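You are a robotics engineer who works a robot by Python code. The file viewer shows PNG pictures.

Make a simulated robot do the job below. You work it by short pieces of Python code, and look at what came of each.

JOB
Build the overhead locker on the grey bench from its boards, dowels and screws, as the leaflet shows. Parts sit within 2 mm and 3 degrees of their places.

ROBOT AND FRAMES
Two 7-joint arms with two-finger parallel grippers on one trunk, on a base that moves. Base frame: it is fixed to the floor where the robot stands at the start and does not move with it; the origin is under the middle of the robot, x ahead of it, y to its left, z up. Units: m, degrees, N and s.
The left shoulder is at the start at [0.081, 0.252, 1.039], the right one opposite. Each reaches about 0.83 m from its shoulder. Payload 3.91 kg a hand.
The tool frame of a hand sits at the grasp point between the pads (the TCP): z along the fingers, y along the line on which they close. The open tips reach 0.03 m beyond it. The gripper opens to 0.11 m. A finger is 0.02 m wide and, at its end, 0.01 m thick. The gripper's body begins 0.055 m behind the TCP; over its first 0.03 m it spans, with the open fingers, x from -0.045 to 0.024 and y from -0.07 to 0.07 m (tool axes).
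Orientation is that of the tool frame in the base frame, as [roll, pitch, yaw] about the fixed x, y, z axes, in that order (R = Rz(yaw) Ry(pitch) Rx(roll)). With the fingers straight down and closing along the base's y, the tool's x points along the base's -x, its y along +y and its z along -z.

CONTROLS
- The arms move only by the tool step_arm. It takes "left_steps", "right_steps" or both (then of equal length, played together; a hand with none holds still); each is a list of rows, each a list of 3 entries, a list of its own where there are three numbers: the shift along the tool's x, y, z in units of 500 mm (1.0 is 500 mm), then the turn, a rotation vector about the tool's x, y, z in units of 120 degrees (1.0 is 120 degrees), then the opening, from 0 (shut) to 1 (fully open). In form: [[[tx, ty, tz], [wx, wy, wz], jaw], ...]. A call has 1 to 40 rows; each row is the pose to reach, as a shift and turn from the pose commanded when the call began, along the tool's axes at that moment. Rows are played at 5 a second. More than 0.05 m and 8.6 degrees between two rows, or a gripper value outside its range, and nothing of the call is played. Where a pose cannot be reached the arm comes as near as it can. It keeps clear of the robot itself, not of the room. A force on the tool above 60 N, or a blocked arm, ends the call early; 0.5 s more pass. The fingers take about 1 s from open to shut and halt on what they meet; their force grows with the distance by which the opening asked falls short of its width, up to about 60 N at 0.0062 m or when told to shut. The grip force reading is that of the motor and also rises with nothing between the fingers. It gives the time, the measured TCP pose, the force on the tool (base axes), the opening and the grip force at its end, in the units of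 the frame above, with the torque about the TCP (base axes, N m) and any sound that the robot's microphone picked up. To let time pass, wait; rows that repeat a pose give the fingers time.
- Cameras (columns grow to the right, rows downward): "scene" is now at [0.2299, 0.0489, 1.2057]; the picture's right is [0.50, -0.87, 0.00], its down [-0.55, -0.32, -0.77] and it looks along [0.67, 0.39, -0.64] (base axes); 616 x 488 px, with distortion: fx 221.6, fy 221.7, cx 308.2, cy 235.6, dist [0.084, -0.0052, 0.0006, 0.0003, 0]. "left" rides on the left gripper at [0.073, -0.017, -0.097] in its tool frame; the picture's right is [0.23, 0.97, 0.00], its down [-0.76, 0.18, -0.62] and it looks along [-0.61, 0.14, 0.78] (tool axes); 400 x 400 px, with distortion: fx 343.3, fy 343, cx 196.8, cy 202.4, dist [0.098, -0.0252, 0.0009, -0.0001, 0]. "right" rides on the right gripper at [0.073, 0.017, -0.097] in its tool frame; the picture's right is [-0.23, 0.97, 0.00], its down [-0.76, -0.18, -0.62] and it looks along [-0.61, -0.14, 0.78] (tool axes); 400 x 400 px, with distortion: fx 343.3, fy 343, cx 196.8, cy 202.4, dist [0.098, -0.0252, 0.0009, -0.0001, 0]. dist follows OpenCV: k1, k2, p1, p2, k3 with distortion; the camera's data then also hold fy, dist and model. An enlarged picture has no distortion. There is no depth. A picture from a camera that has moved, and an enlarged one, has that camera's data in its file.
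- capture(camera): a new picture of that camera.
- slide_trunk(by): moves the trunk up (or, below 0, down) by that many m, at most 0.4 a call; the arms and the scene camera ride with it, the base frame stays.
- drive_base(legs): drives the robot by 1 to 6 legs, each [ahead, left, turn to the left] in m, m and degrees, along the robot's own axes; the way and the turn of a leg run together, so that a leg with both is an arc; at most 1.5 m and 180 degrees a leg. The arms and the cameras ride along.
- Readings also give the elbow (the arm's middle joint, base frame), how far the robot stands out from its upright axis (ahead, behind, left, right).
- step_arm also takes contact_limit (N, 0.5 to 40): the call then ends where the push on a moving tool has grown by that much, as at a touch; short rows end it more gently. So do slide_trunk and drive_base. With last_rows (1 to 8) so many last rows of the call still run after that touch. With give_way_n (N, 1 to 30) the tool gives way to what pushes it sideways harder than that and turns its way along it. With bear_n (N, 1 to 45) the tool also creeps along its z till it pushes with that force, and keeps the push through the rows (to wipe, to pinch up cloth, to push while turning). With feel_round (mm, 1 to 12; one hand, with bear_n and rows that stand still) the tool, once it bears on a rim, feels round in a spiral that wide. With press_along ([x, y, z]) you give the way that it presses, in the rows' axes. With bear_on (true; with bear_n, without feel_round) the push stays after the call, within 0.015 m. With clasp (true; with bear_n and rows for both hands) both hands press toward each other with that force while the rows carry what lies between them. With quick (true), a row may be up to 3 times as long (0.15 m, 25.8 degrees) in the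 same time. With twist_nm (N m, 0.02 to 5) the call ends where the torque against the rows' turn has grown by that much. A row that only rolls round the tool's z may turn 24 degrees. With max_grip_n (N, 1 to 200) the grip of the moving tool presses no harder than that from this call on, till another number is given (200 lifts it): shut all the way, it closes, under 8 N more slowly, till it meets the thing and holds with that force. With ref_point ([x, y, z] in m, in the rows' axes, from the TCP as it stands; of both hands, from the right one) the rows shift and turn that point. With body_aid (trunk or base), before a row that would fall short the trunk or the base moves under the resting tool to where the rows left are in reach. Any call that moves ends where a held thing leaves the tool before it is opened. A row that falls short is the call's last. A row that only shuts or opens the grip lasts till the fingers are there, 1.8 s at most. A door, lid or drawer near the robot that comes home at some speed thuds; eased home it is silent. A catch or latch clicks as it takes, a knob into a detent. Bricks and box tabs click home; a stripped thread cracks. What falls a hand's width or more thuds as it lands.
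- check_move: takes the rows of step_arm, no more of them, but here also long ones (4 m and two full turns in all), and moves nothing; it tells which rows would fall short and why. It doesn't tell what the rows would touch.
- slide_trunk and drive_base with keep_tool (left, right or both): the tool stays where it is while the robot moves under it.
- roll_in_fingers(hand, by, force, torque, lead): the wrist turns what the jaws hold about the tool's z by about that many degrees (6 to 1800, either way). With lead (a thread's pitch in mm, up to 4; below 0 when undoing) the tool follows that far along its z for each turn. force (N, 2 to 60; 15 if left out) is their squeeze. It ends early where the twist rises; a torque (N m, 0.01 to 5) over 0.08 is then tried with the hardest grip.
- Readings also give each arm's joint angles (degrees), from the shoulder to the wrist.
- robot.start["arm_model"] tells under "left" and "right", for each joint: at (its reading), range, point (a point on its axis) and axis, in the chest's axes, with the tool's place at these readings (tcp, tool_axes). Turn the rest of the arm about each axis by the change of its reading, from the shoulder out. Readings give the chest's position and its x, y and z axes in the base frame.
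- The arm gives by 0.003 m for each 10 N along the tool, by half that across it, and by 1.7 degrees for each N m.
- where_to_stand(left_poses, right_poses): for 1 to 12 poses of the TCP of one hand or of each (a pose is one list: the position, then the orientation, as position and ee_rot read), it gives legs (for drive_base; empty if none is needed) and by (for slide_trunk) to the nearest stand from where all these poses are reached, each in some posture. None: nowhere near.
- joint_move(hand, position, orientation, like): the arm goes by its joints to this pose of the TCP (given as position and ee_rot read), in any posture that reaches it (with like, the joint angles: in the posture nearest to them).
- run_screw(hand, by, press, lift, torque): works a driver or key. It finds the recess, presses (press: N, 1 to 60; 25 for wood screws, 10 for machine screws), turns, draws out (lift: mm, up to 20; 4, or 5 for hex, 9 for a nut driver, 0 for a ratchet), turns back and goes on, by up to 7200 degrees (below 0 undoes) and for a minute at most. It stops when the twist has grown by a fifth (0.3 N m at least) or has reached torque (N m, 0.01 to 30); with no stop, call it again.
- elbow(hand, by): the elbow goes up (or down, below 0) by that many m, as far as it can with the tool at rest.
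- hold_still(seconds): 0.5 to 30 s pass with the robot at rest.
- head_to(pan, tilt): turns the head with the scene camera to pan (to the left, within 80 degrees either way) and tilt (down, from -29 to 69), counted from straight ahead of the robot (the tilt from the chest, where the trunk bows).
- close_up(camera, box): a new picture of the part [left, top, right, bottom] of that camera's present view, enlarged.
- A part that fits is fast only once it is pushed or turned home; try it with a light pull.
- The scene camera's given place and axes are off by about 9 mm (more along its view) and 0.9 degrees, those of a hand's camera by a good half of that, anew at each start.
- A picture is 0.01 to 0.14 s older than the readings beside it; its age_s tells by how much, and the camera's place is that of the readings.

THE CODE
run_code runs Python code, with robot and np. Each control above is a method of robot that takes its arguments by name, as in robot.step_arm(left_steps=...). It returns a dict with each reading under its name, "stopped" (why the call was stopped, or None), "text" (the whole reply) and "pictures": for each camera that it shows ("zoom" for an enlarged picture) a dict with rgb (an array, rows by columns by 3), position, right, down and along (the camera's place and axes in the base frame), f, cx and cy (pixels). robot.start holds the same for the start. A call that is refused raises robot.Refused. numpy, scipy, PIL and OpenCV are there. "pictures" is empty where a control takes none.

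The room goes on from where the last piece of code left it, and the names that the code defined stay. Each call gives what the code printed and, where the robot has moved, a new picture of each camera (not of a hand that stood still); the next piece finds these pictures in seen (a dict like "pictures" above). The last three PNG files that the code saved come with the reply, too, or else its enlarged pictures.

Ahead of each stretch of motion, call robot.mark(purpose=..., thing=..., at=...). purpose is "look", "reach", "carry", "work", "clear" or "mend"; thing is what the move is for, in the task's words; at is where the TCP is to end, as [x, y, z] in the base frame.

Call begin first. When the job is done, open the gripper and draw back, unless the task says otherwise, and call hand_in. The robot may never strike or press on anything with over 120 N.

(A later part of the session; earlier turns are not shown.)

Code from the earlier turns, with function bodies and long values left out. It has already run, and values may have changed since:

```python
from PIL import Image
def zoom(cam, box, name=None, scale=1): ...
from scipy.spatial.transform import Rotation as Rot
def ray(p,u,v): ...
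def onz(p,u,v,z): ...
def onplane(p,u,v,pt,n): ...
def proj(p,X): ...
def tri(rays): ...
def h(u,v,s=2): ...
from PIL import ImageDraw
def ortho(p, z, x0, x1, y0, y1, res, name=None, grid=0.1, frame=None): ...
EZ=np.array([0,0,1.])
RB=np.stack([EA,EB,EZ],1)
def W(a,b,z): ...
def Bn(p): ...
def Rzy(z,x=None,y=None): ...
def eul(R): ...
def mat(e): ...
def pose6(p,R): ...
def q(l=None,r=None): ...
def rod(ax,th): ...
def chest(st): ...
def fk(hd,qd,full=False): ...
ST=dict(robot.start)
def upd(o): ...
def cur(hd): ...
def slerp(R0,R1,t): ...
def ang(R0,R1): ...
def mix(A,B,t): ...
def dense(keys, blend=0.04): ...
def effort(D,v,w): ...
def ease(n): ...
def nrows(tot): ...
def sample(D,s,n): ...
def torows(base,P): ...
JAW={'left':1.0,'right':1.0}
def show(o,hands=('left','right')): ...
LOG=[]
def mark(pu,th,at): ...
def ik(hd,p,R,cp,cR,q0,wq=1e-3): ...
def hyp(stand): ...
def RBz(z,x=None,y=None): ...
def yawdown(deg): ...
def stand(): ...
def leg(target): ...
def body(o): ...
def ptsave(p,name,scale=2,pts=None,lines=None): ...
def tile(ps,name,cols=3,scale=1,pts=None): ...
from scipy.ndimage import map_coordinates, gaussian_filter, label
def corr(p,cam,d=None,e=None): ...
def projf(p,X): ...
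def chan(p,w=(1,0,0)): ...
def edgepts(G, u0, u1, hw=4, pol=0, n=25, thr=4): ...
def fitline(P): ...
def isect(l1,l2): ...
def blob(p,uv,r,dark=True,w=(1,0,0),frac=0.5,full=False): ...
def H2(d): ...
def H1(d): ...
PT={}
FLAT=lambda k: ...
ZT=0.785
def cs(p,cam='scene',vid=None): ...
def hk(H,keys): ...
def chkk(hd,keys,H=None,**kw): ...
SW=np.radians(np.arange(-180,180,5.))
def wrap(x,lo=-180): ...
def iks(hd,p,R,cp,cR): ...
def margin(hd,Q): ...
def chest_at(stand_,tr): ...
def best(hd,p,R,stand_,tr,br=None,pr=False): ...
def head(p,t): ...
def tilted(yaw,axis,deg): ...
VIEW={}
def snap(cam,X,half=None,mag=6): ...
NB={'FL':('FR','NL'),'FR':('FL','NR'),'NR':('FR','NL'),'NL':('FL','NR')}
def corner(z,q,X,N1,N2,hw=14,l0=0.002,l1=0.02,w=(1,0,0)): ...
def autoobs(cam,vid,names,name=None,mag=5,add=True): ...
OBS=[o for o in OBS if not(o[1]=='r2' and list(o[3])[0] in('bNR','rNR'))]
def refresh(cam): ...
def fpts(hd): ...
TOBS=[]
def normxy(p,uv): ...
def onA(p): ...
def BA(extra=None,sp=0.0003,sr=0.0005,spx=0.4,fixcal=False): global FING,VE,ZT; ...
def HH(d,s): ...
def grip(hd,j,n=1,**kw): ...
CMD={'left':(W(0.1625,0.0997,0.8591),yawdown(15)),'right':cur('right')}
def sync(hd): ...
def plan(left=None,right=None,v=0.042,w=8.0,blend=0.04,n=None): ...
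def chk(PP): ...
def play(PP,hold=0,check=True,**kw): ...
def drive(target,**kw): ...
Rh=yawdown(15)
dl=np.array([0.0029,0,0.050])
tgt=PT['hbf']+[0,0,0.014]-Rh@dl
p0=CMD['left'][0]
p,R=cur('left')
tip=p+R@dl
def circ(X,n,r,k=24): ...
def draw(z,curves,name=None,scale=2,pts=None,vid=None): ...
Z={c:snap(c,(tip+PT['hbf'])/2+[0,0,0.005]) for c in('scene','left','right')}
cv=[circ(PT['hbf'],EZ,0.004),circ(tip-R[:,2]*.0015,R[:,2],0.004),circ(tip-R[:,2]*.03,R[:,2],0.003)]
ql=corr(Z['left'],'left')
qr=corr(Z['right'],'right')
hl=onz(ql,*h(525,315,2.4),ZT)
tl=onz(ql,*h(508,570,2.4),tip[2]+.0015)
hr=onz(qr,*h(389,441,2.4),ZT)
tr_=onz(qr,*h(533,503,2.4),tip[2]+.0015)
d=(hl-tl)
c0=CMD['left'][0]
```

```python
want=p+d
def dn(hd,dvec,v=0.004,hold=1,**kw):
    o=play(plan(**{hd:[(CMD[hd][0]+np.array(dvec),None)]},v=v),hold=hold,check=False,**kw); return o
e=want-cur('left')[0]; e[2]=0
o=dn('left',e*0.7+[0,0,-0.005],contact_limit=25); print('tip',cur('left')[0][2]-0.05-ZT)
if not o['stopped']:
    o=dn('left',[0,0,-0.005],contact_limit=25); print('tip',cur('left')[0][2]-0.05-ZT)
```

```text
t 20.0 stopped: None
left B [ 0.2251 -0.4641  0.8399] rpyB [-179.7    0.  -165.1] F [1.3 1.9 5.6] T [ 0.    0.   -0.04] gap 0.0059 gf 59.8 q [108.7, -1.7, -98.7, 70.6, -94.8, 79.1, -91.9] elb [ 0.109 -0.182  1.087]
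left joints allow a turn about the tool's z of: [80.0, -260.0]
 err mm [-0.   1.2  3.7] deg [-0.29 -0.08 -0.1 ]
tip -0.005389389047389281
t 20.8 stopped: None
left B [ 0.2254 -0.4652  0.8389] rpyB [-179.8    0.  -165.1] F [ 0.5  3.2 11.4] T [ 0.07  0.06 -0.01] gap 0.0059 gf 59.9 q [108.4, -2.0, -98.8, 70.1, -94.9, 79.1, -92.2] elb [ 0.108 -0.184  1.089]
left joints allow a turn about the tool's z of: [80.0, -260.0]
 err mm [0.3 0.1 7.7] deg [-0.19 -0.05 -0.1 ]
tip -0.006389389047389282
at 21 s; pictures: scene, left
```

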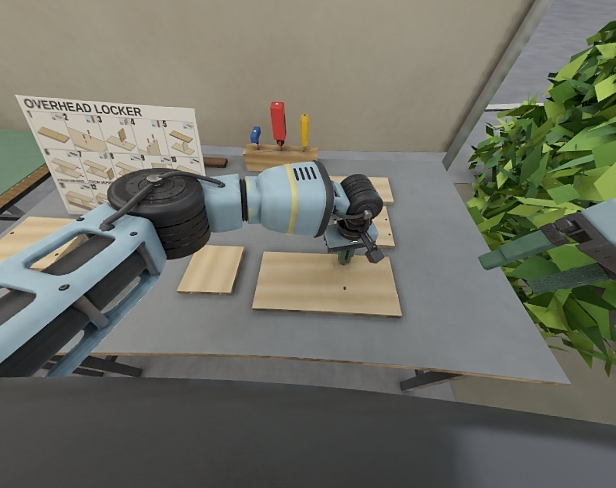

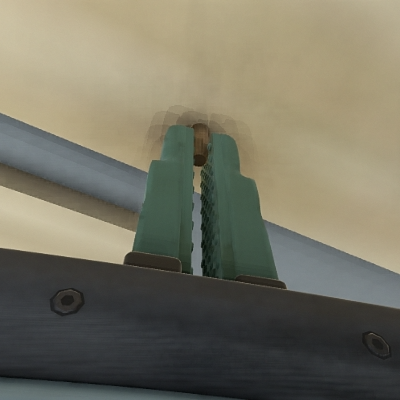

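```python
def bear(hd,N,rows=6,**kw):
    o=upd(robot.step_arm(**{hd+'_steps':[[[0,0,0],[0,0,0],JAW[hd]]]*rows},bear_n=N,**kw)); show(o,(hd,)); sync(hd); return o
o=bear('left',30,8); print('tip',cur('left')[0][2]-0.05-ZT); print(o['text'])
refresh('right'); z=snap('right',PT['hbf']+[0,0,.01]); draw(z,[circ(PT['hbf'],EZ,.004)],'a.png',2)
```

```text
t 22.6 stopped: None
left B [ 0.2253 -0.4644  0.8312] rpyB [-179.9    0.4 -165.2] F [-1.9  7.9 28.9] T [0.21 0.14 0.  ] gap 0.006 gf 60.2 q [107.8, -2.3, -99.2, 69.3, -95.4, 78.7, -92.4] elb [ 0.108 -0.188  1.084]
left joints allow a turn about the tool's z of: [80.0, -270.0]
tip -0.014089389047389211
time: 22.6
left_position: [0.7701, -0.0052, 0.8312]
left_ee_rot: [-179.9, 0.4, -128.5]
left_contact_force: [-6.3, 5.2, 28.9]
left_mean force: [-4.39, 4.72, 24.49]
left_torque: [0.08, 0.24, 0.0]
left_finger_gap: 0.006
left_grip_force: 60.2
left_joint angles: [107.8, -2.3, -99.2, 69.3, -95.4, 78.7, -92.4]
left_elbow: [0.5108, 0.1461, 1.0845]
right_position: [0.8087, -0.2691, 1.0201]
right_ee_rot: [150.3, 0.3, -143.4]
right_contact_force: [1.1, -0.5, 0.4]
right_mean force: [-0.01, -0.27, 0.16]
right_torque: [0.01, -0.03, 0.04]
right_finger_gap: 0.1102
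right_grip_force: 0.0
right_joint angles: [96.9, 82.1, -60.0, 124.5, -64.4, 79.8, -137.8]
right_elbow: [0.7778, -0.634, 1.1297]
left joints allow a turn about the tool's z of: [80.0, -270.0]
trunk travel left (down, up): [-0.4, 0.114]
robot x, y, heading: [0.3209, -0.2552, 36.8]
stands out: [0.554, 0.291, 0.31, 0.648]
chest position: [0.3568, -0.2273, 1.1485]
chest axes: [[0.7163, 0.5368, -0.4459], [-0.6, 0.8, -0.0008], [0.3563, 0.2681, 0.8951]]
head pan, tilt: [3.1, 52.1]
at 23 s; pictures: scene, left, a.png
```

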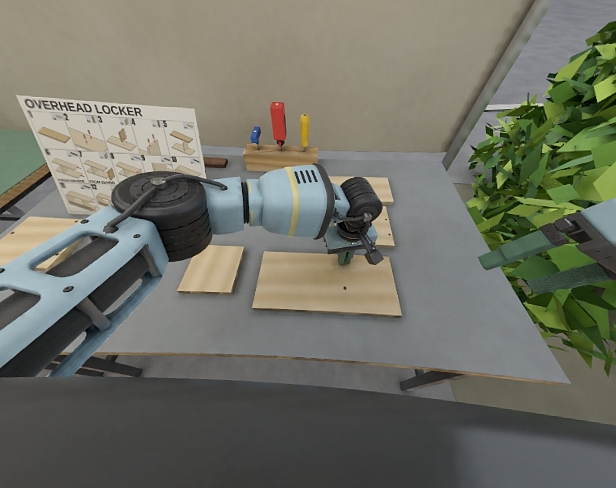

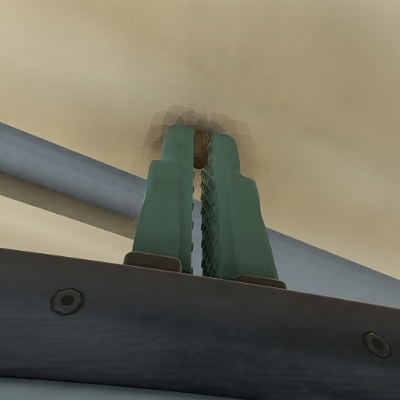

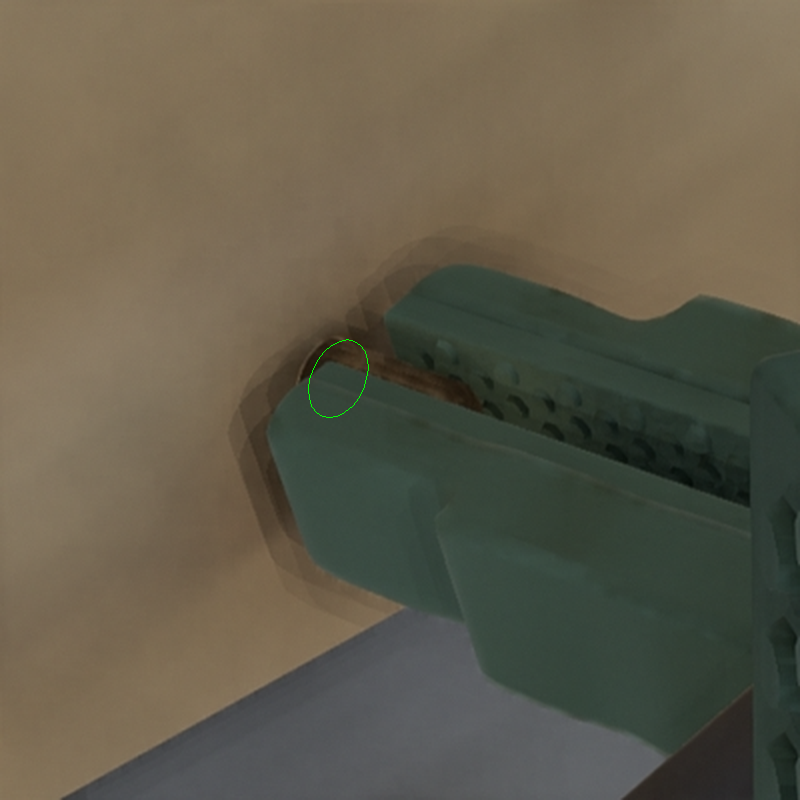

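```python
o_,r_=ray(ql,*h(525,302,2.4)); hd_=r_.copy(); hd_[2]=0; hd_/=np.linalg.norm(hd_)
print('hole depth',ZT-onplane(ql,*h(525,302,2.4),hl+hd_*0.004,hd_)[2])
mark('clear','dowel',cur('left')[0]+[0,0,0.045])
o=grip('left',0.2)
c0=CMD['left'][0]
o=play(plan(left=[(c0+[0,0,0.045],None)],v=0.03),hold=0)
for c in('scene','left','right'): refresh(c)
X=hl
Z={c:snap(c,X+[0,0,0.01]) for c in('scene','left','right')}
cv=[circ(X,EZ,0.004),circ(X+[0,0,0.018],EZ,0.003)]
tile([draw(Z[c],cv,None,2) for c in Z],'a.png',2)
```

```text
hole depth 0.010459551877770368
t 23.6 stopped: None
left B [ 0.2257 -0.4651  0.8311] rpyB [-180.     0.3 -165.4] F [-0.6 -0.2  0. ] T [-0.01  0.02  0.02] gap 0.0221 gf 0.1 q [107.9, -2.3, -99.3, 69.5, -95.4, 78.6, -92.3] elb [ 0.108 -0.188  1.084]
left joints allow a turn about the tool's z of: [80.0, -270.0]
t 24.4 stopped: None
left B [ 0.2245 -0.465   0.8647] rpyB [-179.9    0.3 -165.1] F [ 0.  -0.6 -0.7] T [-0.02  0.01 -0.01] gap 0.0221 gf 0.1 q [110.9, -1.2, -97.4, 72.4, -93.6, 81.3, -91.1] elb [ 0.113 -0.18   1.104]
left joints allow a turn about the tool's z of: [80.0, -260.0]
 err mm [ -0.8  -0.6 -11.5] deg [-0.03  0.1   0.1 ]
at 24 s; pictures: scene, left
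```

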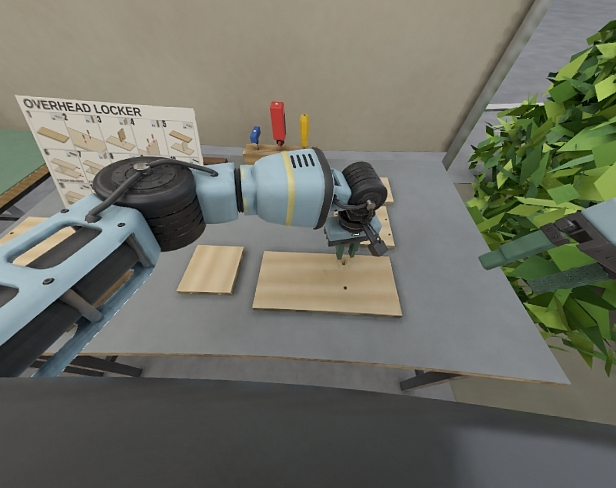

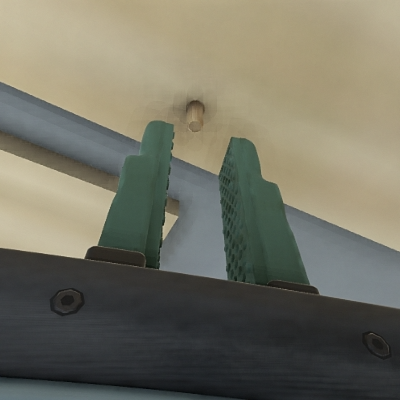

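```python
print(VIEW['left']['position'],seen['left']['position']); print(LOG[-1]['time'],LOG[-1]['left_position'], LOG[-1]['chest position'])
def crop(z,X,hw=100):
    q=corr(z,z['cam']); u,v=projf(q,X)[0]; Hh,Ww=z['rgb'].shape[:2]; x0=int(np.clip(u-hw,0,Ww-2*hw)); y0=int(np.clip(v-hw,0,Hh-2*hw))
    c=dict(z); c['rgb']=z['rgb'][y0:y0+2*hw,x0:x0+2*hw]; c['cx']=z['cx']-x0; c['cy']=z['cy']-y0; return c
tile([draw(crop(Z['scene'],X+[0,0,.01],50),cv,None,6),draw(Z['left'],cv,None,1.5),draw(crop(Z['right'],X+[0,0,.01],100),cv,None,3)],'a.png',3)
```

```text
[ 0.7375 -0.0757  0.9617] [ 0.7375 -0.0757  0.9617]
24.4 [0.7698, -0.0062, 0.8647] [0.3604, -0.2273, 1.1477]
at 24 s; pictures: a.png
```

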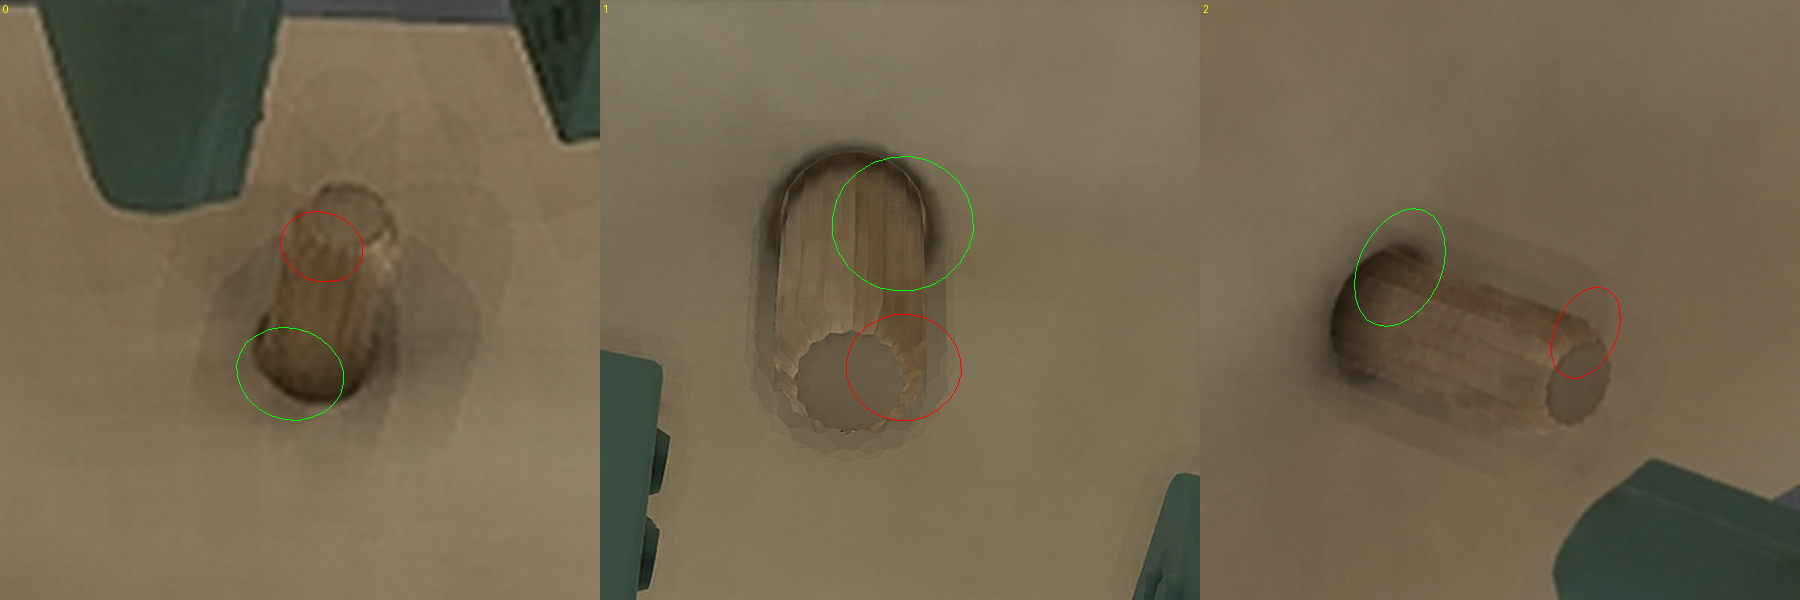

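```python
# freeze the calibration pictures of the bottom: it has moved
sync('left')
def fetch(k,depth=0.010,yaw=15,via=None,hd='left',opening=0.2):
    X=PT[k]; g=X+[0,0,0.030-depth]; R=yawdown(yaw)
    mark('reach','dowel',g)
    keys=(via or [])+[(g+[0,0,0.05],R,opening,0.03),(g+[0,0,0.006],R,opening)]
    o=play(plan(**{hd:keys}),hold=1)
    e=g-cur(hd)[0]
    o=dn(hd,e,v=0.01,hold=0); print('off',((g-cur(hd)[0])@RB*1e3).round(1))
    return g
g=fetch('D23',via=[(W(0.215,-0.42,0.905),None,None,0.04)])
o=grip('left',0)
```

```text
t 28.6 stopped: None
left B [0.1305 0.1093 0.8655] rpyB [-179.8    0.1 -165.2] F [-0.2 -0.1  0.2] T [ 0.   -0.01 -0.02] gap 0.0221 gf 0.0 q [108.9, 84.7, -96.4, 104.5, -94.1, 76.6, -145.1] elb [-0.159  0.183  1.126]
left joints allow a turn about the tool's z of: [20.0, -310.0]
 err mm [-1.1  0.2 -0.3] deg [-0.17 -0.15 -0.2 ]
t 29.2 stopped: None
left B [0.132  0.1087 0.858 ] rpyB [-179.8    0.1 -165.2] F [-0.   0.8  0.1] T [-0.01  0.02  0.01] gap 0.0221 gf 0.0 q [108.3, 84.2, -96.6, 103.8, -94.3, 75.7, -145.2] elb [-0.155  0.183  1.128]
left joints allow a turn about the tool's z of: [20.0, -310.0]
 err mm [-0.6 -0.2 -2.1] deg [-0.17 -0.15 -0.2 ]
off [-0.4  0.4  1.8]
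t 29.8 stopped: None
left B [0.1317 0.1088 0.8581] rpyB [-179.9   -0.5 -164.9] F [ 0.7 -0.  -0.2] T [-0.    0.01  0.01] gap 0.006 gf 60.2 q [108.3, 84.1, -96.6, 103.6, -94.2, 76.0, -145.0] elb [-0.158  0.182  1.125]
left joints allow a turn about the tool's z of: [20.0, -310.0]
at 30 s; pictures: scene, left
```

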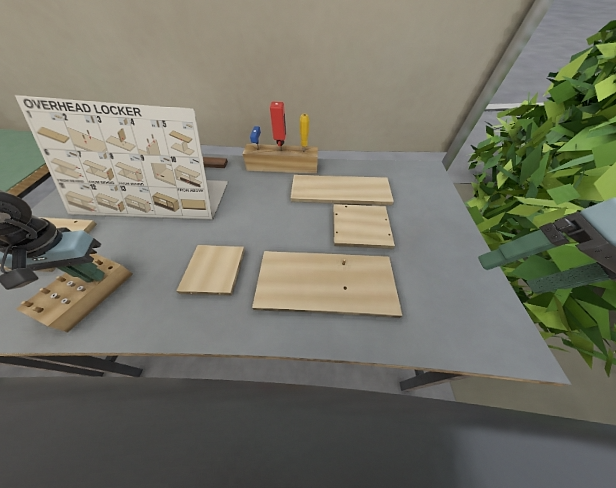

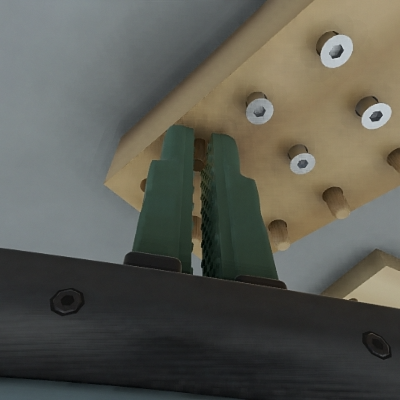

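```python
NOW={k:v.copy() for k,v in PT.items()}
def meas(cam,keys,z=None,mag=6,hw=14):
    out={}
    for k in keys:
        zz=snap(cam,NOW[k],mag=mag)
        if zz is None: continue
        q=corr(zz,cam); uv=projf(q,NOW[k])[0]
        try:
            if k[0]=='h':
                r=0.004*zz['f']/((NOW[k]-q['position'])@q['along']); G=gaussian_filter(chan(zz),r*.4); yy,xx=np.mgrid[:G.shape[0],:G.shape[1]]
                G[np.hypot(xx-uv[0],yy-uv[1])>r*1.3]=999; i=np.unravel_index(G.argmin(),G.shape); m=blob(zz,(i[1],i[0]),r)
            else: m=corner(zz,q,NOW[k],NOW[k[0]+NB[k[1:]][0]],NOW[k[0]+NB[k[1:]][1]],hw=hw)
        except Exception: m=None
        if m is not None: out[k]=onz(q,*m,NOW[k][2] if z is None else z)
    return out
def rigid(A,B):
    A=np.array(A);B=np.array(B); a=A.mean(0);b=B.mean(0); P=A-a;Q=B-b
    th=np.arctan2((P[:,0]*Q[:,1]-P[:,1]*Q[:,0]).sum(),(P[:,0]*Q[:,0]+P[:,1]*Q[:,1]).sum()); R=rod(EZ,th)
    return (lambda X:b+(np.array(X)-a)@R.T),np.degrees(th),(b-a)@RB,np.abs(P@R.T-Q).max()
def track(cam,keys,allkeys,**kw):
    m=meas(cam,keys,**kw); f,th,dt,res=rigid([NOW[k] for k in m],list(m.values()))
    print(list(m),'turn',round(th,2),'shift',(dt*1e3).round(1),'res',round(res*1e3,2))
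    for k in allkeys: NOW[k]=f(NOW[k])
BK=['bFL','bFR','bNL','bNR','hbf','hbn']
refresh('scene'); track('scene',['bFL','bFR','bNL','bNR','hbn'],BK)
print(Bn(NOW['hbn']),Bn(NOW['hbf']))
dl=np.array([0,0.0005,0.0483]); tgt=NOW['hbn']+[0,0,0.011]-Rh@dl
mark('carry','dowel',tgt-[0,0,0.022])
p0=CMD['left'][0]
o=play(plan(left=[(p0+[0,0,0.055],None,0,0.025),(tgt+[0,0,0.04],Rh,0,0.05),(tgt,Rh,0)]),hold=1)
def lookdowel(X,axis,tipl,cams=('left','right'),hd='left'):
    global Z,tip,p,R
    p,R=cur(hd); tip=p+R@tipl
    for c in cams: refresh(c)
    Z={c:snap(c,(tip+X)/2-np.array(axis)*0.003) for c in cams}; Z={c:z for c,z in Z.items() if z is not None}
    cv=[circ(X,axis,0.005),circ(tip-np.array(axis)*.002,axis,0.004),circ(tip-np.array(axis)*.03,axis,0.003)]
    for c,n in zip(Z,'abc'): draw(Z[c],cv,n+'.png',2)
lookdowel(NOW['hbn'],-EZ,dl)
```

```text
['bFL', 'bFR', 'bNL', 'bNR', 'hbn'] turn -0.03 shift [ 1.  -1.2  0. ] res 0.51
[ 0.1545 -0.4681  0.7952] [ 0.2246 -0.4666  0.7952]
t 33.8 stopped: None
left B [ 0.154  -0.4704  0.8538] rpyB [-179.9   -0.5 -164.9] F [-0.1 -0.2 -0.6] T [-0.01  0.05 -0.01] gap 0.006 gf 60.2 q [109.7, 1.1, -98.2, 87.8, -96.5, 81.2, -77.5] elb [ 0.114 -0.168  1.094]
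left joints allow a turn about the tool's z of: [90.0, -250.0]
 err mm [-0.6 -1.8 -0.7] deg [-0.23  0.46  0.1 ]
at 34 s; pictures: scene, left, a.png, b.png
```

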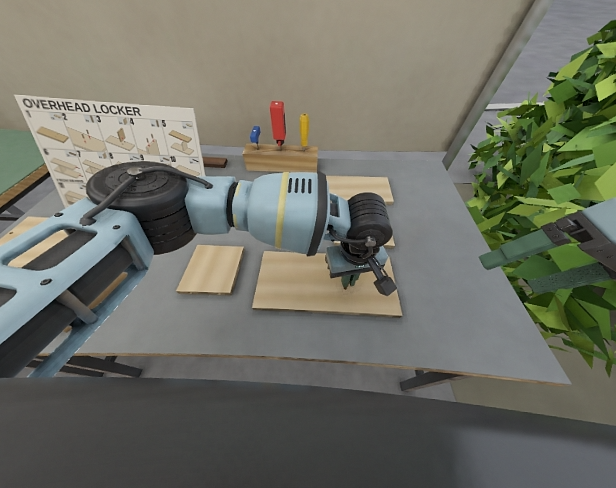

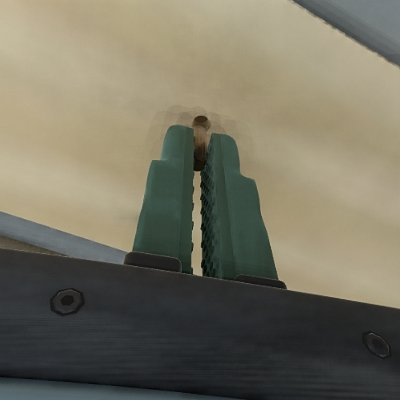

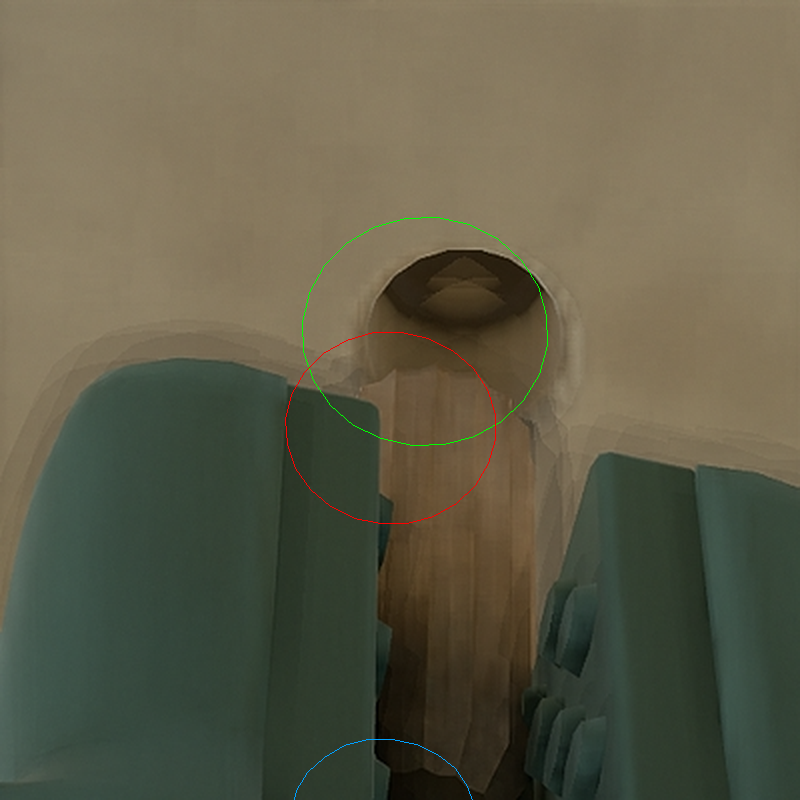

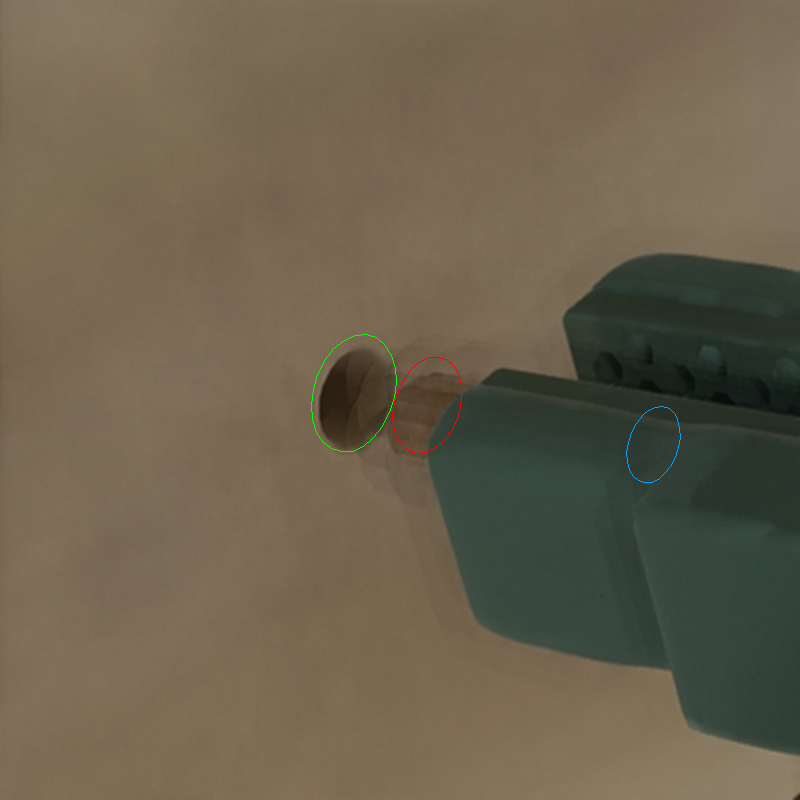

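```python
def rel(z,p,R): return R.T@(np.array(z['position'])-p), np.degrees(Rot.from_matrix(R.T@onA(z)).as_rotvec())
print(rel(Z['left'],*cur('left')))
print(rel(robot.start['pictures']['left'],np.array(robot.start['left_position']),mat(robot.start['left_ee_rot'])))
for t in TOBS:
    if t[0]!='scene': print(t[0],rel(t[2],*t[3]))
print(rel(Z['right'],*cur('right')))
print(rel(robot.start['pictures']['right'],np.array(robot.start['right_position']),mat(robot.start['right_ee_rot'])))
for L in LOG: print(L['time'],L['right_position'],L['right_ee_rot'],L['right_joint angles'],L['robot x, y, heading'],L['chest position'],L['chest axes'][0][2])
```

```text
(array([ 0.0735, -0.016 , -0.0969]), array([-32.6982, -25.9831,  73.6517]))
(array([ 0.0751, -0.0181, -0.098 ]), array([-32.5003, -25.88  ,  73.811 ]))
left (array([ 0.0736, -0.0178, -0.097 ]), array([-32.5126, -25.8172,  73.7988]))
right (array([ 0.0748,  0.0181, -0.0978]), array([-27.4969, -34.5519,  98.7757]))
right (array([ 0.0748,  0.0181, -0.0978]), array([-27.4969, -34.5519,  98.7757]))
(array([ 0.0731,  0.0175, -0.0975]), array([-27.4034, -34.7179,  98.6399]))
(array([ 0.0741,  0.0167, -0.0963]), array([-27.4145, -34.4447,  98.7434]))
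11.0 [0.8117, -0.269, 1.0199] [150.1, 0.2, -143.4] [96.9, 82.1, -59.5, 124.5, -64.3, 80.1, -137.6] [0.3209, -0.2552, 36.8] [0.3609, -0.228, 1.1455] -0.4502
11.9 [0.8118, -0.269, 1.02] [150.3, 0.2, -143.4] [96.9, 82.1, -59.4, 124.5, -64.3, 80.1, -137.6] [0.3209, -0.2552, 36.8] [0.361, -0.2281, 1.1455] -0.4502
13.1 [0.8116, -0.269, 1.02] [150.3, 0.2, -143.4] [96.5, 82.1, -59.8, 124.4, -64.6, 79.7, -137.8] [0.3209, -0.2552, 36.8] [0.3598, -0.2266, 1.1488] -0.4459
17.6 [0.8117, -0.269, 1.02] [150.3, 0.2, -143.4] [97.0, 82.1, -60.0, 124.5, -64.4, 79.8, -137.8] [0.3209, -0.2552, 36.8] [0.3606, -0.2274, 1.1471] -0.4474
19.2 [0.8117, -0.269, 1.0199] [150.3, 0.2, -143.4] [96.9, 82.1, -60.0, 124.5, -64.4, 79.8, -137.8] [0.3209, -0.2552, 36.8] [0.3606, -0.2273, 1.1471] -0.4475
20.0 [0.8114, -0.269, 1.02] [150.3, 0.2, -143.4] [96.9, 82.1, -60.0, 124.5, -64.4, 79.8, -137.8] [0.3209, -0.2552, 36.8] [0.3602, -0.2274, 1.1471] -0.4471
20.8 [0.8096, -0.2692, 1.0202] [150.3, 0.2, -143.4] [96.9, 82.1, -60.0, 124.5, -64.4, 79.8, -137.8] [0.3209, -0.2552, 36.8] [0.3585, -0.2269, 1.147] -0.4468
24.4 [0.8114, -0.2689, 1.0207] [150.1, 0.3, -143.4] [97.0, 82.1, -60.0, 124.5, -64.4, 79.8, -137.8] [0.3209, -0.2552, 36.8] [0.3604, -0.2273, 1.1477] -0.4474
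28.6 [0.8116, -0.2687, 1.0208] [150.3, 0.2, -143.5] [96.9, 82.1, -60.0, 124.4, -64.4, 79.8, -137.8] [0.3209, -0.2552, 36.8] [0.3605, -0.2273, 1.148] -0.447
29.2 [0.8116, -0.2685, 1.0207] [150.3, 0.2, -143.5] [96.9, 82.1, -60.0, 124.4, -64.4, 79.8, -137.8] [0.3209, -0.2552, 36.8] [0.3605, -0.2272, 1.148] -0.4471
33.8 [0.8116, -0.2688, 1.0208] [150.1, 0.1, -143.4] [97.1, 82.1, -59.9, 124.5, -64.3, 80.0, -137.7] [0.3209, -0.2552, 36.8] [0.3608, -0.2273, 1.1469] -0.4488
at 34 s; pictures: none, as the robot has not moved
```

```python
MNT={'left':(np.array([0.074,-0.0173,-0.0973]),Rot.from_rotvec(np.radians([-32.57,-25.89,73.75])).as_matrix()),
     'right':(np.array([0.074,0.0174,-0.0972]),Rot.from_rotvec(np.radians([-27.44,-34.57,98.72])).as_matrix())}
def fixpic(z,cam,pose=None):
    if cam=='scene' or z.get('fixed'): return z
    p,R=pose or cur(cam); A=R@MNT[cam][1]
    A=slerp(A,onA(z),0.3)   # both rotations are noisy
    z.update(position=p+R@MNT[cam][0],right=A[:,0],down=A[:,1],along=A[:,2],fixed=True,pose=(p,R),cam=cam); return z
def fromlog(t,hd):
    L=[x for x in LOG if abs(x['time']-t)<.01][0]; return np.array(L[hd+'_position']),mat(L[hd+'_ee_rot'])
VP={'l0':(np.array(robot.start['left_position']),mat(robot.start['left_ee_rot'])),'l1':(W(0.2154,-0.0742,1.1636),RB@mat([-179.8,-0.2,179.7])),'r1':(W(0.0892,-0.464,1.1056),RB@mat([-179.9,-0.1,179.7])),
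    'l2':fromlog(11.0,'left'),'r2':fromlog(11.0,'right'),'l3':fromlog(11.9,'left'),'l4':fromlog(17.6,'left')}
for o_ in OBS:
    if o_[0]!='scene': fixpic(o_[2],o_[0],VP[o_[1]])
# for the fingertips, the picture is tied rigidly to the tool
T2=[]
for cam,vid,z,pose,gap,d in TOBS:
    if cam!='scene':
        z=dict(z); A=pose[1]@MNT[cam][1]; z.update(position=pose[0]+pose[1]@MNT[cam][0],right=A[:,0],down=A[:,1],along=A[:,2])
    T2.append((cam,vid,z,pose,gap,d))
TOBS=T2
import inspect
src=None
_BA=BA
def rigidpic(z,cam=None):
    cam=cam or z['cam']; p,R=z['pose']; z=dict(z); A=R@MNT[cam][1]; z.update(position=p+R@MNT[cam][0],right=A[:,0],down=A[:,1],along=A[:,2]); return z
_snap=snap
def snap(cam,X,half=None,mag=6):
    z=_snap(cam,X,half,mag); return None if z is None else fixpic(z,cam)
def refresh(cam):
    o=robot.capture(camera=cam); VIEW[cam]=fixpic(dict(o['pictures'][cam]),cam); VIEW[cam]['cam']=cam; return o
_zoom=zoom
def zoom(cam,box,name=None,scale=1):
    z=_zoom(cam,box,name,scale); z['cam']=cam; return fixpic(z,cam)
BA(sp=0.0006,sr=0.0012)
for k in('D24','D23','hbf','hbn','K2'): print(k,Bn(PT[k]))
for c in Z: fixpic(Z[c],c)
ql=corr(rigidpic(Z['left']),'left'); qr=corr(Z['right'],'right')
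hl=onz(ql,*h(463,350),ZT); tl=onz(ql,*h(431,466),tip[2]+.002)
hr=onz(qr,*h(361,402),ZT); tr_=onz(qr,*h(423,421),tip[2]+.002)
print(Bn(hl),Bn(tl),(hl-tl)@RB); print(Bn(hr),Bn(tr_),(hr-tr_)@RB); print('in tool',R.T@(tl-p))
```

```text
scene [ -4.    -6.87 -23.87] [ 0.123 -0.138 -0.635] sd [0.64 0.72 0.66] [0.07  0.061 0.049]
left [0.23 2.35 3.27] [ 0.474 -0.16   0.174] sd [0.23 0.4  0.73] [0.093 0.08  0.059]
right [ 4.93 -0.07  2.68] [0.672 0.09  0.139] sd [0.24 0.39 0.49] [0.091 0.078 0.051]
ZT 0.79505 0.00072 fing [0.0098 0.001  0.03  ] rms 0.81
big [('s0', 'rFR', [-2.2, -0.4]), ('s1', 'tNL', [-0.0, -1.7]), ('l0', 'rNL', [-2.4, -0.5])]
views {'l0': [-0.4, 0.0, 0.6], 'l1': [0.6, 0.3, -0.0], 'l2': [0.2, -0.5, -0.3], 'l3': [0.1, 0.2, -0.1], 'l4': [0.6, -0.2, 0.2], 'r1': [0.2, -0.2, 0.6], 'r2': [0.3, 0.1, 0.6], 's0': [0.4, -0.1, 0.2], 's1': [-0.6, 0.1, 0.0], 's2': [0.1, -0.3, -0.2]} stands [[-0.0, 0.1, 0.0], [-0.1, -1.1, -0.2]]
D24 [0.1606 0.0993 0.8388]
D23 [0.1321 0.1095 0.8396]
hbf [ 0.2234 -0.465   0.795 ]
hbn [ 0.1534 -0.4665  0.795 ]
K2 [0.1687 0.0797 0.826 ]
[ 0.1539 -0.4685  0.7951] [ 0.1537 -0.4702  0.8075] [ 0.0003  0.0017 -0.0124]
[ 0.1539 -0.4667  0.7951] [ 0.153  -0.4702  0.8075] [ 0.0009  0.0035 -0.0124]
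in tool [-0.0001  0.0004  0.0463]
at 34 s; pictures: none, as the robot has not moved
```

```python
def toward(hd,target,v=0.006,hold=1,**kw):
    e=np.array(target)-cur(hd)[0]
    o=play(plan(**{hd:[(CMD[hd][0]+e,None)]},v=v),hold=hold,check=False,**kw); print('   left over',((np.array(target)-cur(hd)[0])@RB*1e3).round(1)); return o
def bear(hd,N,rows=6,**kw):
    o=upd(robot.step_arm(**{hd+'_steps':[[[0,0,0],[0,0,0],JAW[hd]]]*rows},bear_n=N,**kw)); show(o,(hd,))
    p,R=cur(hd); F=np.array(o[hd+'_contact_force']); CMD[hd]=(p+R[:,2]*(-F@R[:,2])*0.00036,CMD[hd][1]); return o
want=p+np.array([*(hl-tl)[:2],0]); zin=ZT+dl[2]
mark('work','dowel',[want[0],want[1],zin-0.0105])
o=toward('left',[want[0],want[1],zin+0.003])
o=toward('left',[want[0],want[1],zin-0.005],v=0.004,hold=0,contact_limit=12)
print('tip',cur('left')[0][2]-zin)
if cur('left')[0][2]-zin<-0.003:
    o=bear('left',30,8); print('tip',cur('left')[0][2]-zin)
```

```text
t 34.5 stopped: None
left B [ 0.1539 -0.4678  0.8465] rpyB [-179.9   -0.5 -164.9] F [-0.  -0.2 -0.3] T [-0.03 -0.   -0.02] gap 0.006 gf 60.0 q [109.0, 1.3, -98.8, 87.5, -97.1, 80.6, -77.8] elb [ 0.109 -0.167  1.09 ]
left joints allow a turn about the tool's z of: [90.0, -260.0]
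 err mm [-1.1 -0.8 -0.6] deg [-0.23  0.46  0.1 ]
   left over [ 0.4 -1.  -0.1]
t 35.7 stopped: None
left B [ 0.1535 -0.468   0.8399] rpyB [-179.9   -0.5 -164.9] F [-3.3  1.   7.5] T [ 0.06  0.   -0.03] gap 0.006 gf 60.0 q [108.5, 1.1, -99.2, 87.0, -97.5, 80.2, -78.0] elb [ 0.108 -0.165  1.084]
left joints allow a turn about the tool's z of: [90.0, -270.0]
 err mm [-1.9 -0.1  1. ] deg [-0.23  0.46  0.1 ]
   left over [ 0.8 -0.8 -1.5]
tip -0.003451160156803801
t 37.6 stopped: None
left B [ 0.1555 -0.4679  0.8313] rpyB [-179.9   -0.4 -164.9] F [-4.3  5.2 28.5] T [ 0.14  0.1  -0.02] gap 0.0061 gf 60.0 q [107.5, 0.9, -99.8, 86.1, -98.3, 79.5, -78.3] elb [ 0.106 -0.168  1.078]
left joints allow a turn about the tool's z of: [90.0, -270.0]
tip -0.012051160156803742
at 38 s; pictures: scene, left
```

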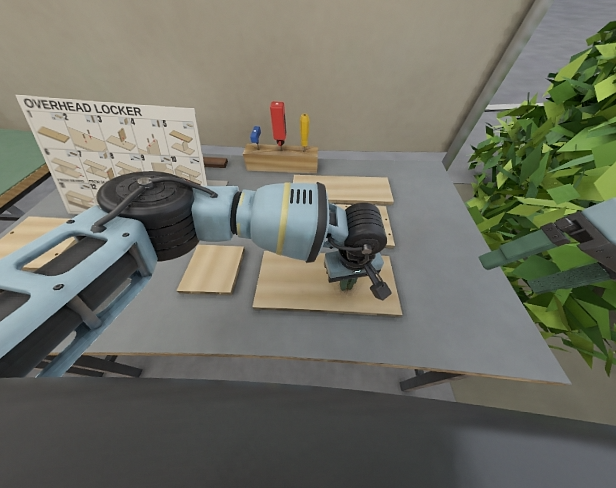

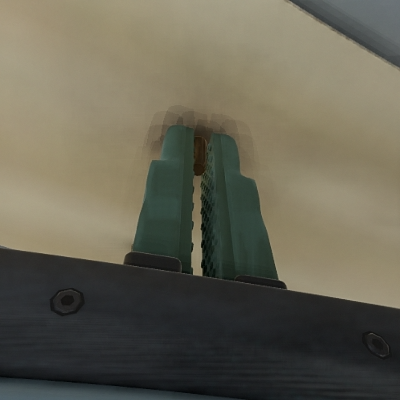

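```python
for c in('left','right','scene'): refresh(c)
p,R=cur('left'); X=p+R@np.array([0,0.0004,0.0363]); X[2]=ZT
Z={c:snap(c,X+[0,0,0.01]) for c in('left','right','scene')}
cv=[circ(X,EZ,0.004),circ(X+[0,0,0.0195],EZ,0.003)]
tile([draw(crop(Z['scene'],X+[0,0,.01],50),cv,None,6),draw(Z['left'],cv,None,1.5),draw(crop(Z['right'],X+[0,0,.01],100),cv,None,3)],'a.png',3)
```

```text
at 38 s; pictures: a.png
```

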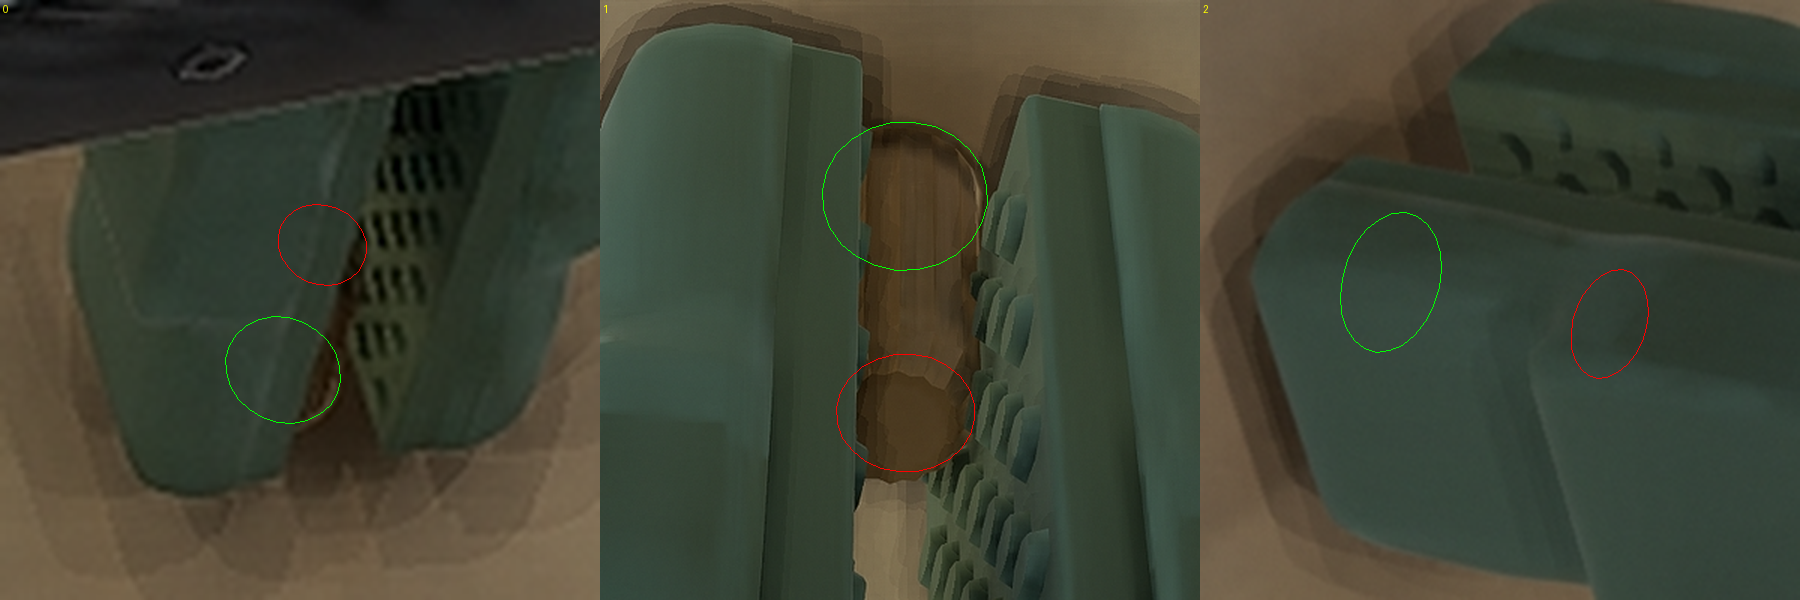

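```python
def dpath(hd,P,stand_,tr,br,q0=None,verbose=True):
    # best continuous elbow path (max-min margin) along poses P
    cp,cR=chest_at(stand_,tr); prev=None; s=1 if hd=='left' else -1; back=[]; QS=[]
    for p,R,*_ in P:
        r=iks(hd,p,R,cp,cR)
        if r is None: 
            if verbose: print('  out of range at',Bn(p).round(3))
            return -99,None
        Q,el,w=r; Q=Q[0].reshape(-1,7); m=margin(hd,Q); m=np.minimum(m,np.tile((s*el[:,1]-0.17)*400,2))
        if prev is None:
            val=m.copy()
            if br is not None: val[np.arange(len(m))//len(SW)!=br]=-99
            if q0 is not None: val[np.abs(Q-q0).max(1)>20]=-99
        else:
            ok=np.abs(Q[:,None]-prev[None]).max(2)<22; V=np.where(ok,val[None],-99); b=V.argmax(1); back.append(b); val=np.minimum(V.max(1),m)
        prev=Q; QS.append(Q)
    i=val.argmax(); out=[QS[-1][i]]
    for b,Q in zip(back[::-1],QS[-2::-1]): i=b[i]; out.append(Q[i])
    return val.max(),np.array(out[::-1])
def hz(deg,side,pitch=0):
    z=np.array([np.cos(np.radians(deg))*np.cos(np.radians(pitch)),np.sin(np.radians(deg))*np.cos(np.radians(pitch)),-np.sin(np.radians(pitch))])
    return RBz(z,x=side*np.array([-np.sin(np.radians(deg)),np.cos(np.radians(deg)),0]))
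for dg in(-30,-40):
  for side in(1,-1):
    Rg=hz(dg,side); G=W(-0.045,-0.118,0.787); zt=Rg[:,2]
    Rin=tilted(0,[1,0,0],-50)
    Rm=RBz([0.35,-0.75,-0.55],x=slerp(Rin,Rg,0.35)[:,0]@RB)
    keys=[(W(0.16,-0.46,0.875),yawdown(15)),(W(0.28,-0.12,0.86),yawdown(0)),(W(0.28,-0.12,0.812),yawdown(0)),(W(0.095,-0.12,0.812),yawdown(0)),(W(0.10,-0.10,0.86),tilted(0,[1,0,0],-15)),(W(-0.02,-0.06,0.88),Rm),(G-zt*0.075+[0,0,0.02],Rg),(G-zt*0.05,Rg),(G,Rg)]
    P=plan(left=keys)['left']; m,Q=dpath('left',P,stand(),0.1,1)
    print(dg,side,len(P),'margin',m, None if Q is None else Q[-1].round()); print('   ',chkk('left',keys))
```

```text
-30 1 41 margin -99.0 [  29.  -38.   90.  120.   84. -120.  171.]
    left hand would fall short: rows 21..40 of 40 (row 21: joint 7 at its end; short by 0.016 m and 7.0 degrees; another posture of the arm reaches the last pose) [near key 5]
-30 -1 32 margin -99.0 [  29.  -38.   90.  120.   84. -120.   -9.]
    left hand would fall short: rows 25..32 of 32 (row 25: joint 2, 7 at its end; short by 0.016 m and 7.0 degrees; another posture of the arm reaches the last pose) [near key 5]
-40 1 42 margin -99.0 [  32.  -33.   90.  118.   81. -129.  174.]
    left hand would fall short: rows 21..40 of 40 (row 21: joint 7 at its end; short by 0.006 m and 3.0 degrees; another posture of the arm reaches the last pose) [near key 5]
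-40 -1 32 margin -99.0 [  32.  -33.   90.  118.   81. -129.   -6.]
    left hand would fall short: rows 25..32 of 32 (row 25: joint 2, 7 at its end; short by 0.008 m and 3.0 degrees; another posture of the arm reaches the last pose) [near key 5]
at 38 s; pictures: scene
```

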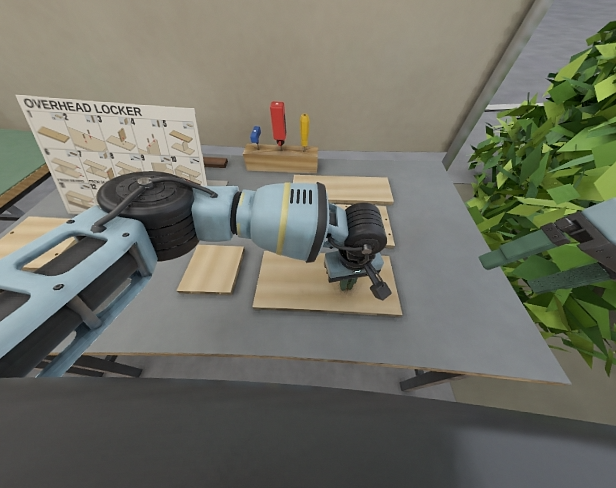

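```python
def bestq(hd,p,R,stand_,tr,br,qref=None,wref=0.15,n=1):
    cp,cR=chest_at(stand_,tr); r=iks(hd,p,R,cp,cR)
    if r is None: return None,-99
    Q,el,w=r; Q=Q[0,br]; s=1 if hd=='left' else -1; m=np.minimum(margin(hd,Q),(s*el[:,1]-0.17)*400)
    sc=np.minimum(m,35)-(0 if qref is None else wref*np.abs(Q-qref).sum(1)); i=sc.argmax(); return Q[i],m[i]
def fkw(hd,q,stand_,tr,full=False):
    cp,cR=chest_at(stand_,tr); p,R,pts,_=fk(hd,q,True); return (cp+cR@p,cR@R,cp+pts@cR.T) if full else (cp+cR@p,cR@R)
def jkeys(hd,qs,stand_,tr,n=8):
    qs=np.array(qs,float); out=[]
    from scipy.interpolate import PchipInterpolator, CubicSpline
    s=np.concatenate([[0],np.cumsum(np.linalg.norm(np.diff(qs,axis=0),axis=1))]); f=CubicSpline(s,qs,bc_type='natural') if len(qs)>2 else PchipInterpolator(s,qs)
    return [fkw(hd,f(t),stand_,tr) for t in np.linspace(0,s[-1],n+1)]
def desc(keys):
    for p,R,*_ in keys: print('   ',Bn(p).round(3),'z',(R[:,2]@RB).round(2),'x',(R[:,0]@RB).round(2))
S_=stand()
qA,mA=bestq('left',W(0.10,-0.11,0.87),yawdown(0),S_,0.1,1); print(qA.round(),mA)
for dg,side,br in[(-30,1,1),(-30,-1,1),(-30,-1,0),(0,-1,0),(0,1,1)]:
    Rg=hz(dg,side); G=W(-0.045,-0.118,0.787); pre=G-Rg[:,2]*0.06
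    qB,mB=bestq('left',pre,Rg,S_,0.1,br,qA); print(dg,side,br,qB.round(),mB)
    K=jkeys('left',[qA,qB],S_,0.1); desc(K[1:-1:2])
    keys=[(W(0.16,-0.46,0.875),yawdown(15)),(W(0.28,-0.12,0.83),yawdown(0)),(W(0.095,-0.12,0.812),yawdown(0))]+K+[(G,Rg)]
    print('   ',chkk('left',keys))
```

```text
[  92.   66.  -78.  129. -104.   88. -118.] 23.051441711070282
-30 1 1 [  20.   79.  -90.  117.   62.   76. -127.] 38.73062925354668
    [-0.002 -0.131  0.836] z [-0.46 -0.18 -0.87] x [-0.88 -0.02  0.47]
    [-0.134 -0.175  0.88 ] z [-0.83 -0.56 -0.08] x [-0.16  0.08  0.98]
    [-0.123 -0.189  0.928] z [-0.25 -0.78  0.57] x [0.56 0.36 0.74]
    [-0.078 -0.139  0.857] z [ 0.63 -0.68  0.37] x [0.67 0.72 0.18]
    left hand would fall short: row 34 (row 34: joint 4 at its end; short by 0.01 m and 222.0 degrees; another posture of the arm reaches the last pose) [near key 10]
-30 -1 1 [ 20.  79. -90. 117.  62.  76.  53.] 38.73062925354668
    [-0.002 -0.131  0.836] z [-0.46 -0.18 -0.87] x [-0.78 -0.39  0.49]
    [-0.134 -0.175  0.88 ] z [-0.83 -0.56 -0.08] x [ 0.44 -0.73  0.52]
    [-0.123 -0.189  0.928] z [-0.25 -0.78  0.57] x [ 0.51 -0.61 -0.61]
    [-0.078 -0.139  0.857] z [ 0.63 -0.68  0.37] x [-0.47 -0.72 -0.51]
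    left hand would fall short: row 28 (row 28: joint 4 at its end; short by 0.002 m and 230.0 degrees; another posture of the arm reaches the last pose) [near key 8]
-30 -1 0 [  20.   79.  -90.  117. -118.  -76. -127.] 38.730629253546695
    [ 0.09  -0.147  0.818] z [ 0.03 -0.26 -0.96] x [-1.   -0.04 -0.02]
    [ 0.059 -0.193  0.756] z [ 0.19 -0.65 -0.73] x [-0.97 -0.23 -0.05]
    [ 0.014 -0.187  0.74 ] z [ 0.47 -0.78 -0.42] x [-0.86 -0.5  -0.05]
    [-0.054 -0.131  0.762] z [ 0.76 -0.64 -0.13] x [-0.65 -0.76 -0.02]
    every row is in reach
0 -1 0 [   6.   62.  -79.  123. -103.  -91. -150.] 21.629791196310748
    [ 0.082 -0.175  0.82 ] z [-0.   -0.34 -0.94] x [-1.    0.03 -0.01]
    [ 0.042 -0.267  0.782] z [ 0.16 -0.81 -0.56] x [-0.99 -0.15 -0.06]
    [ 0.013 -0.268  0.783] z [ 0.57 -0.81 -0.16] x [-0.82 -0.57 -0.01]
    [-0.047 -0.18   0.782] z [ 0.94 -0.33 -0.  ] x [-0.33 -0.94  0.04]
    every row is in reach
0 1 1 [   6.   62.  -79.  123.   77.   91. -150.] 21.629791196310748
    [-0.015 -0.145  0.839] z [-0.51 -0.18 -0.84] x [-0.86  0.09  0.51]
    [-0.156 -0.197  0.915] z [-0.89 -0.44  0.13] x [-0.07  0.41  0.91]
    [-0.12  -0.201  0.981] z [-0.13 -0.46  0.88] x [0.45 0.76 0.46]
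    [-0.067 -0.153  0.879] z [ 0.84 -0.19  0.5 ] x [ 0.22  0.97 -0.  ]
    left hand would fall short: row 32 (row 32: joint 4 at its end; short by 0.017 m and 223.0 degrees; another posture of the arm reaches the last pose) [near key 9]
at 38 s; pictures: scene
```

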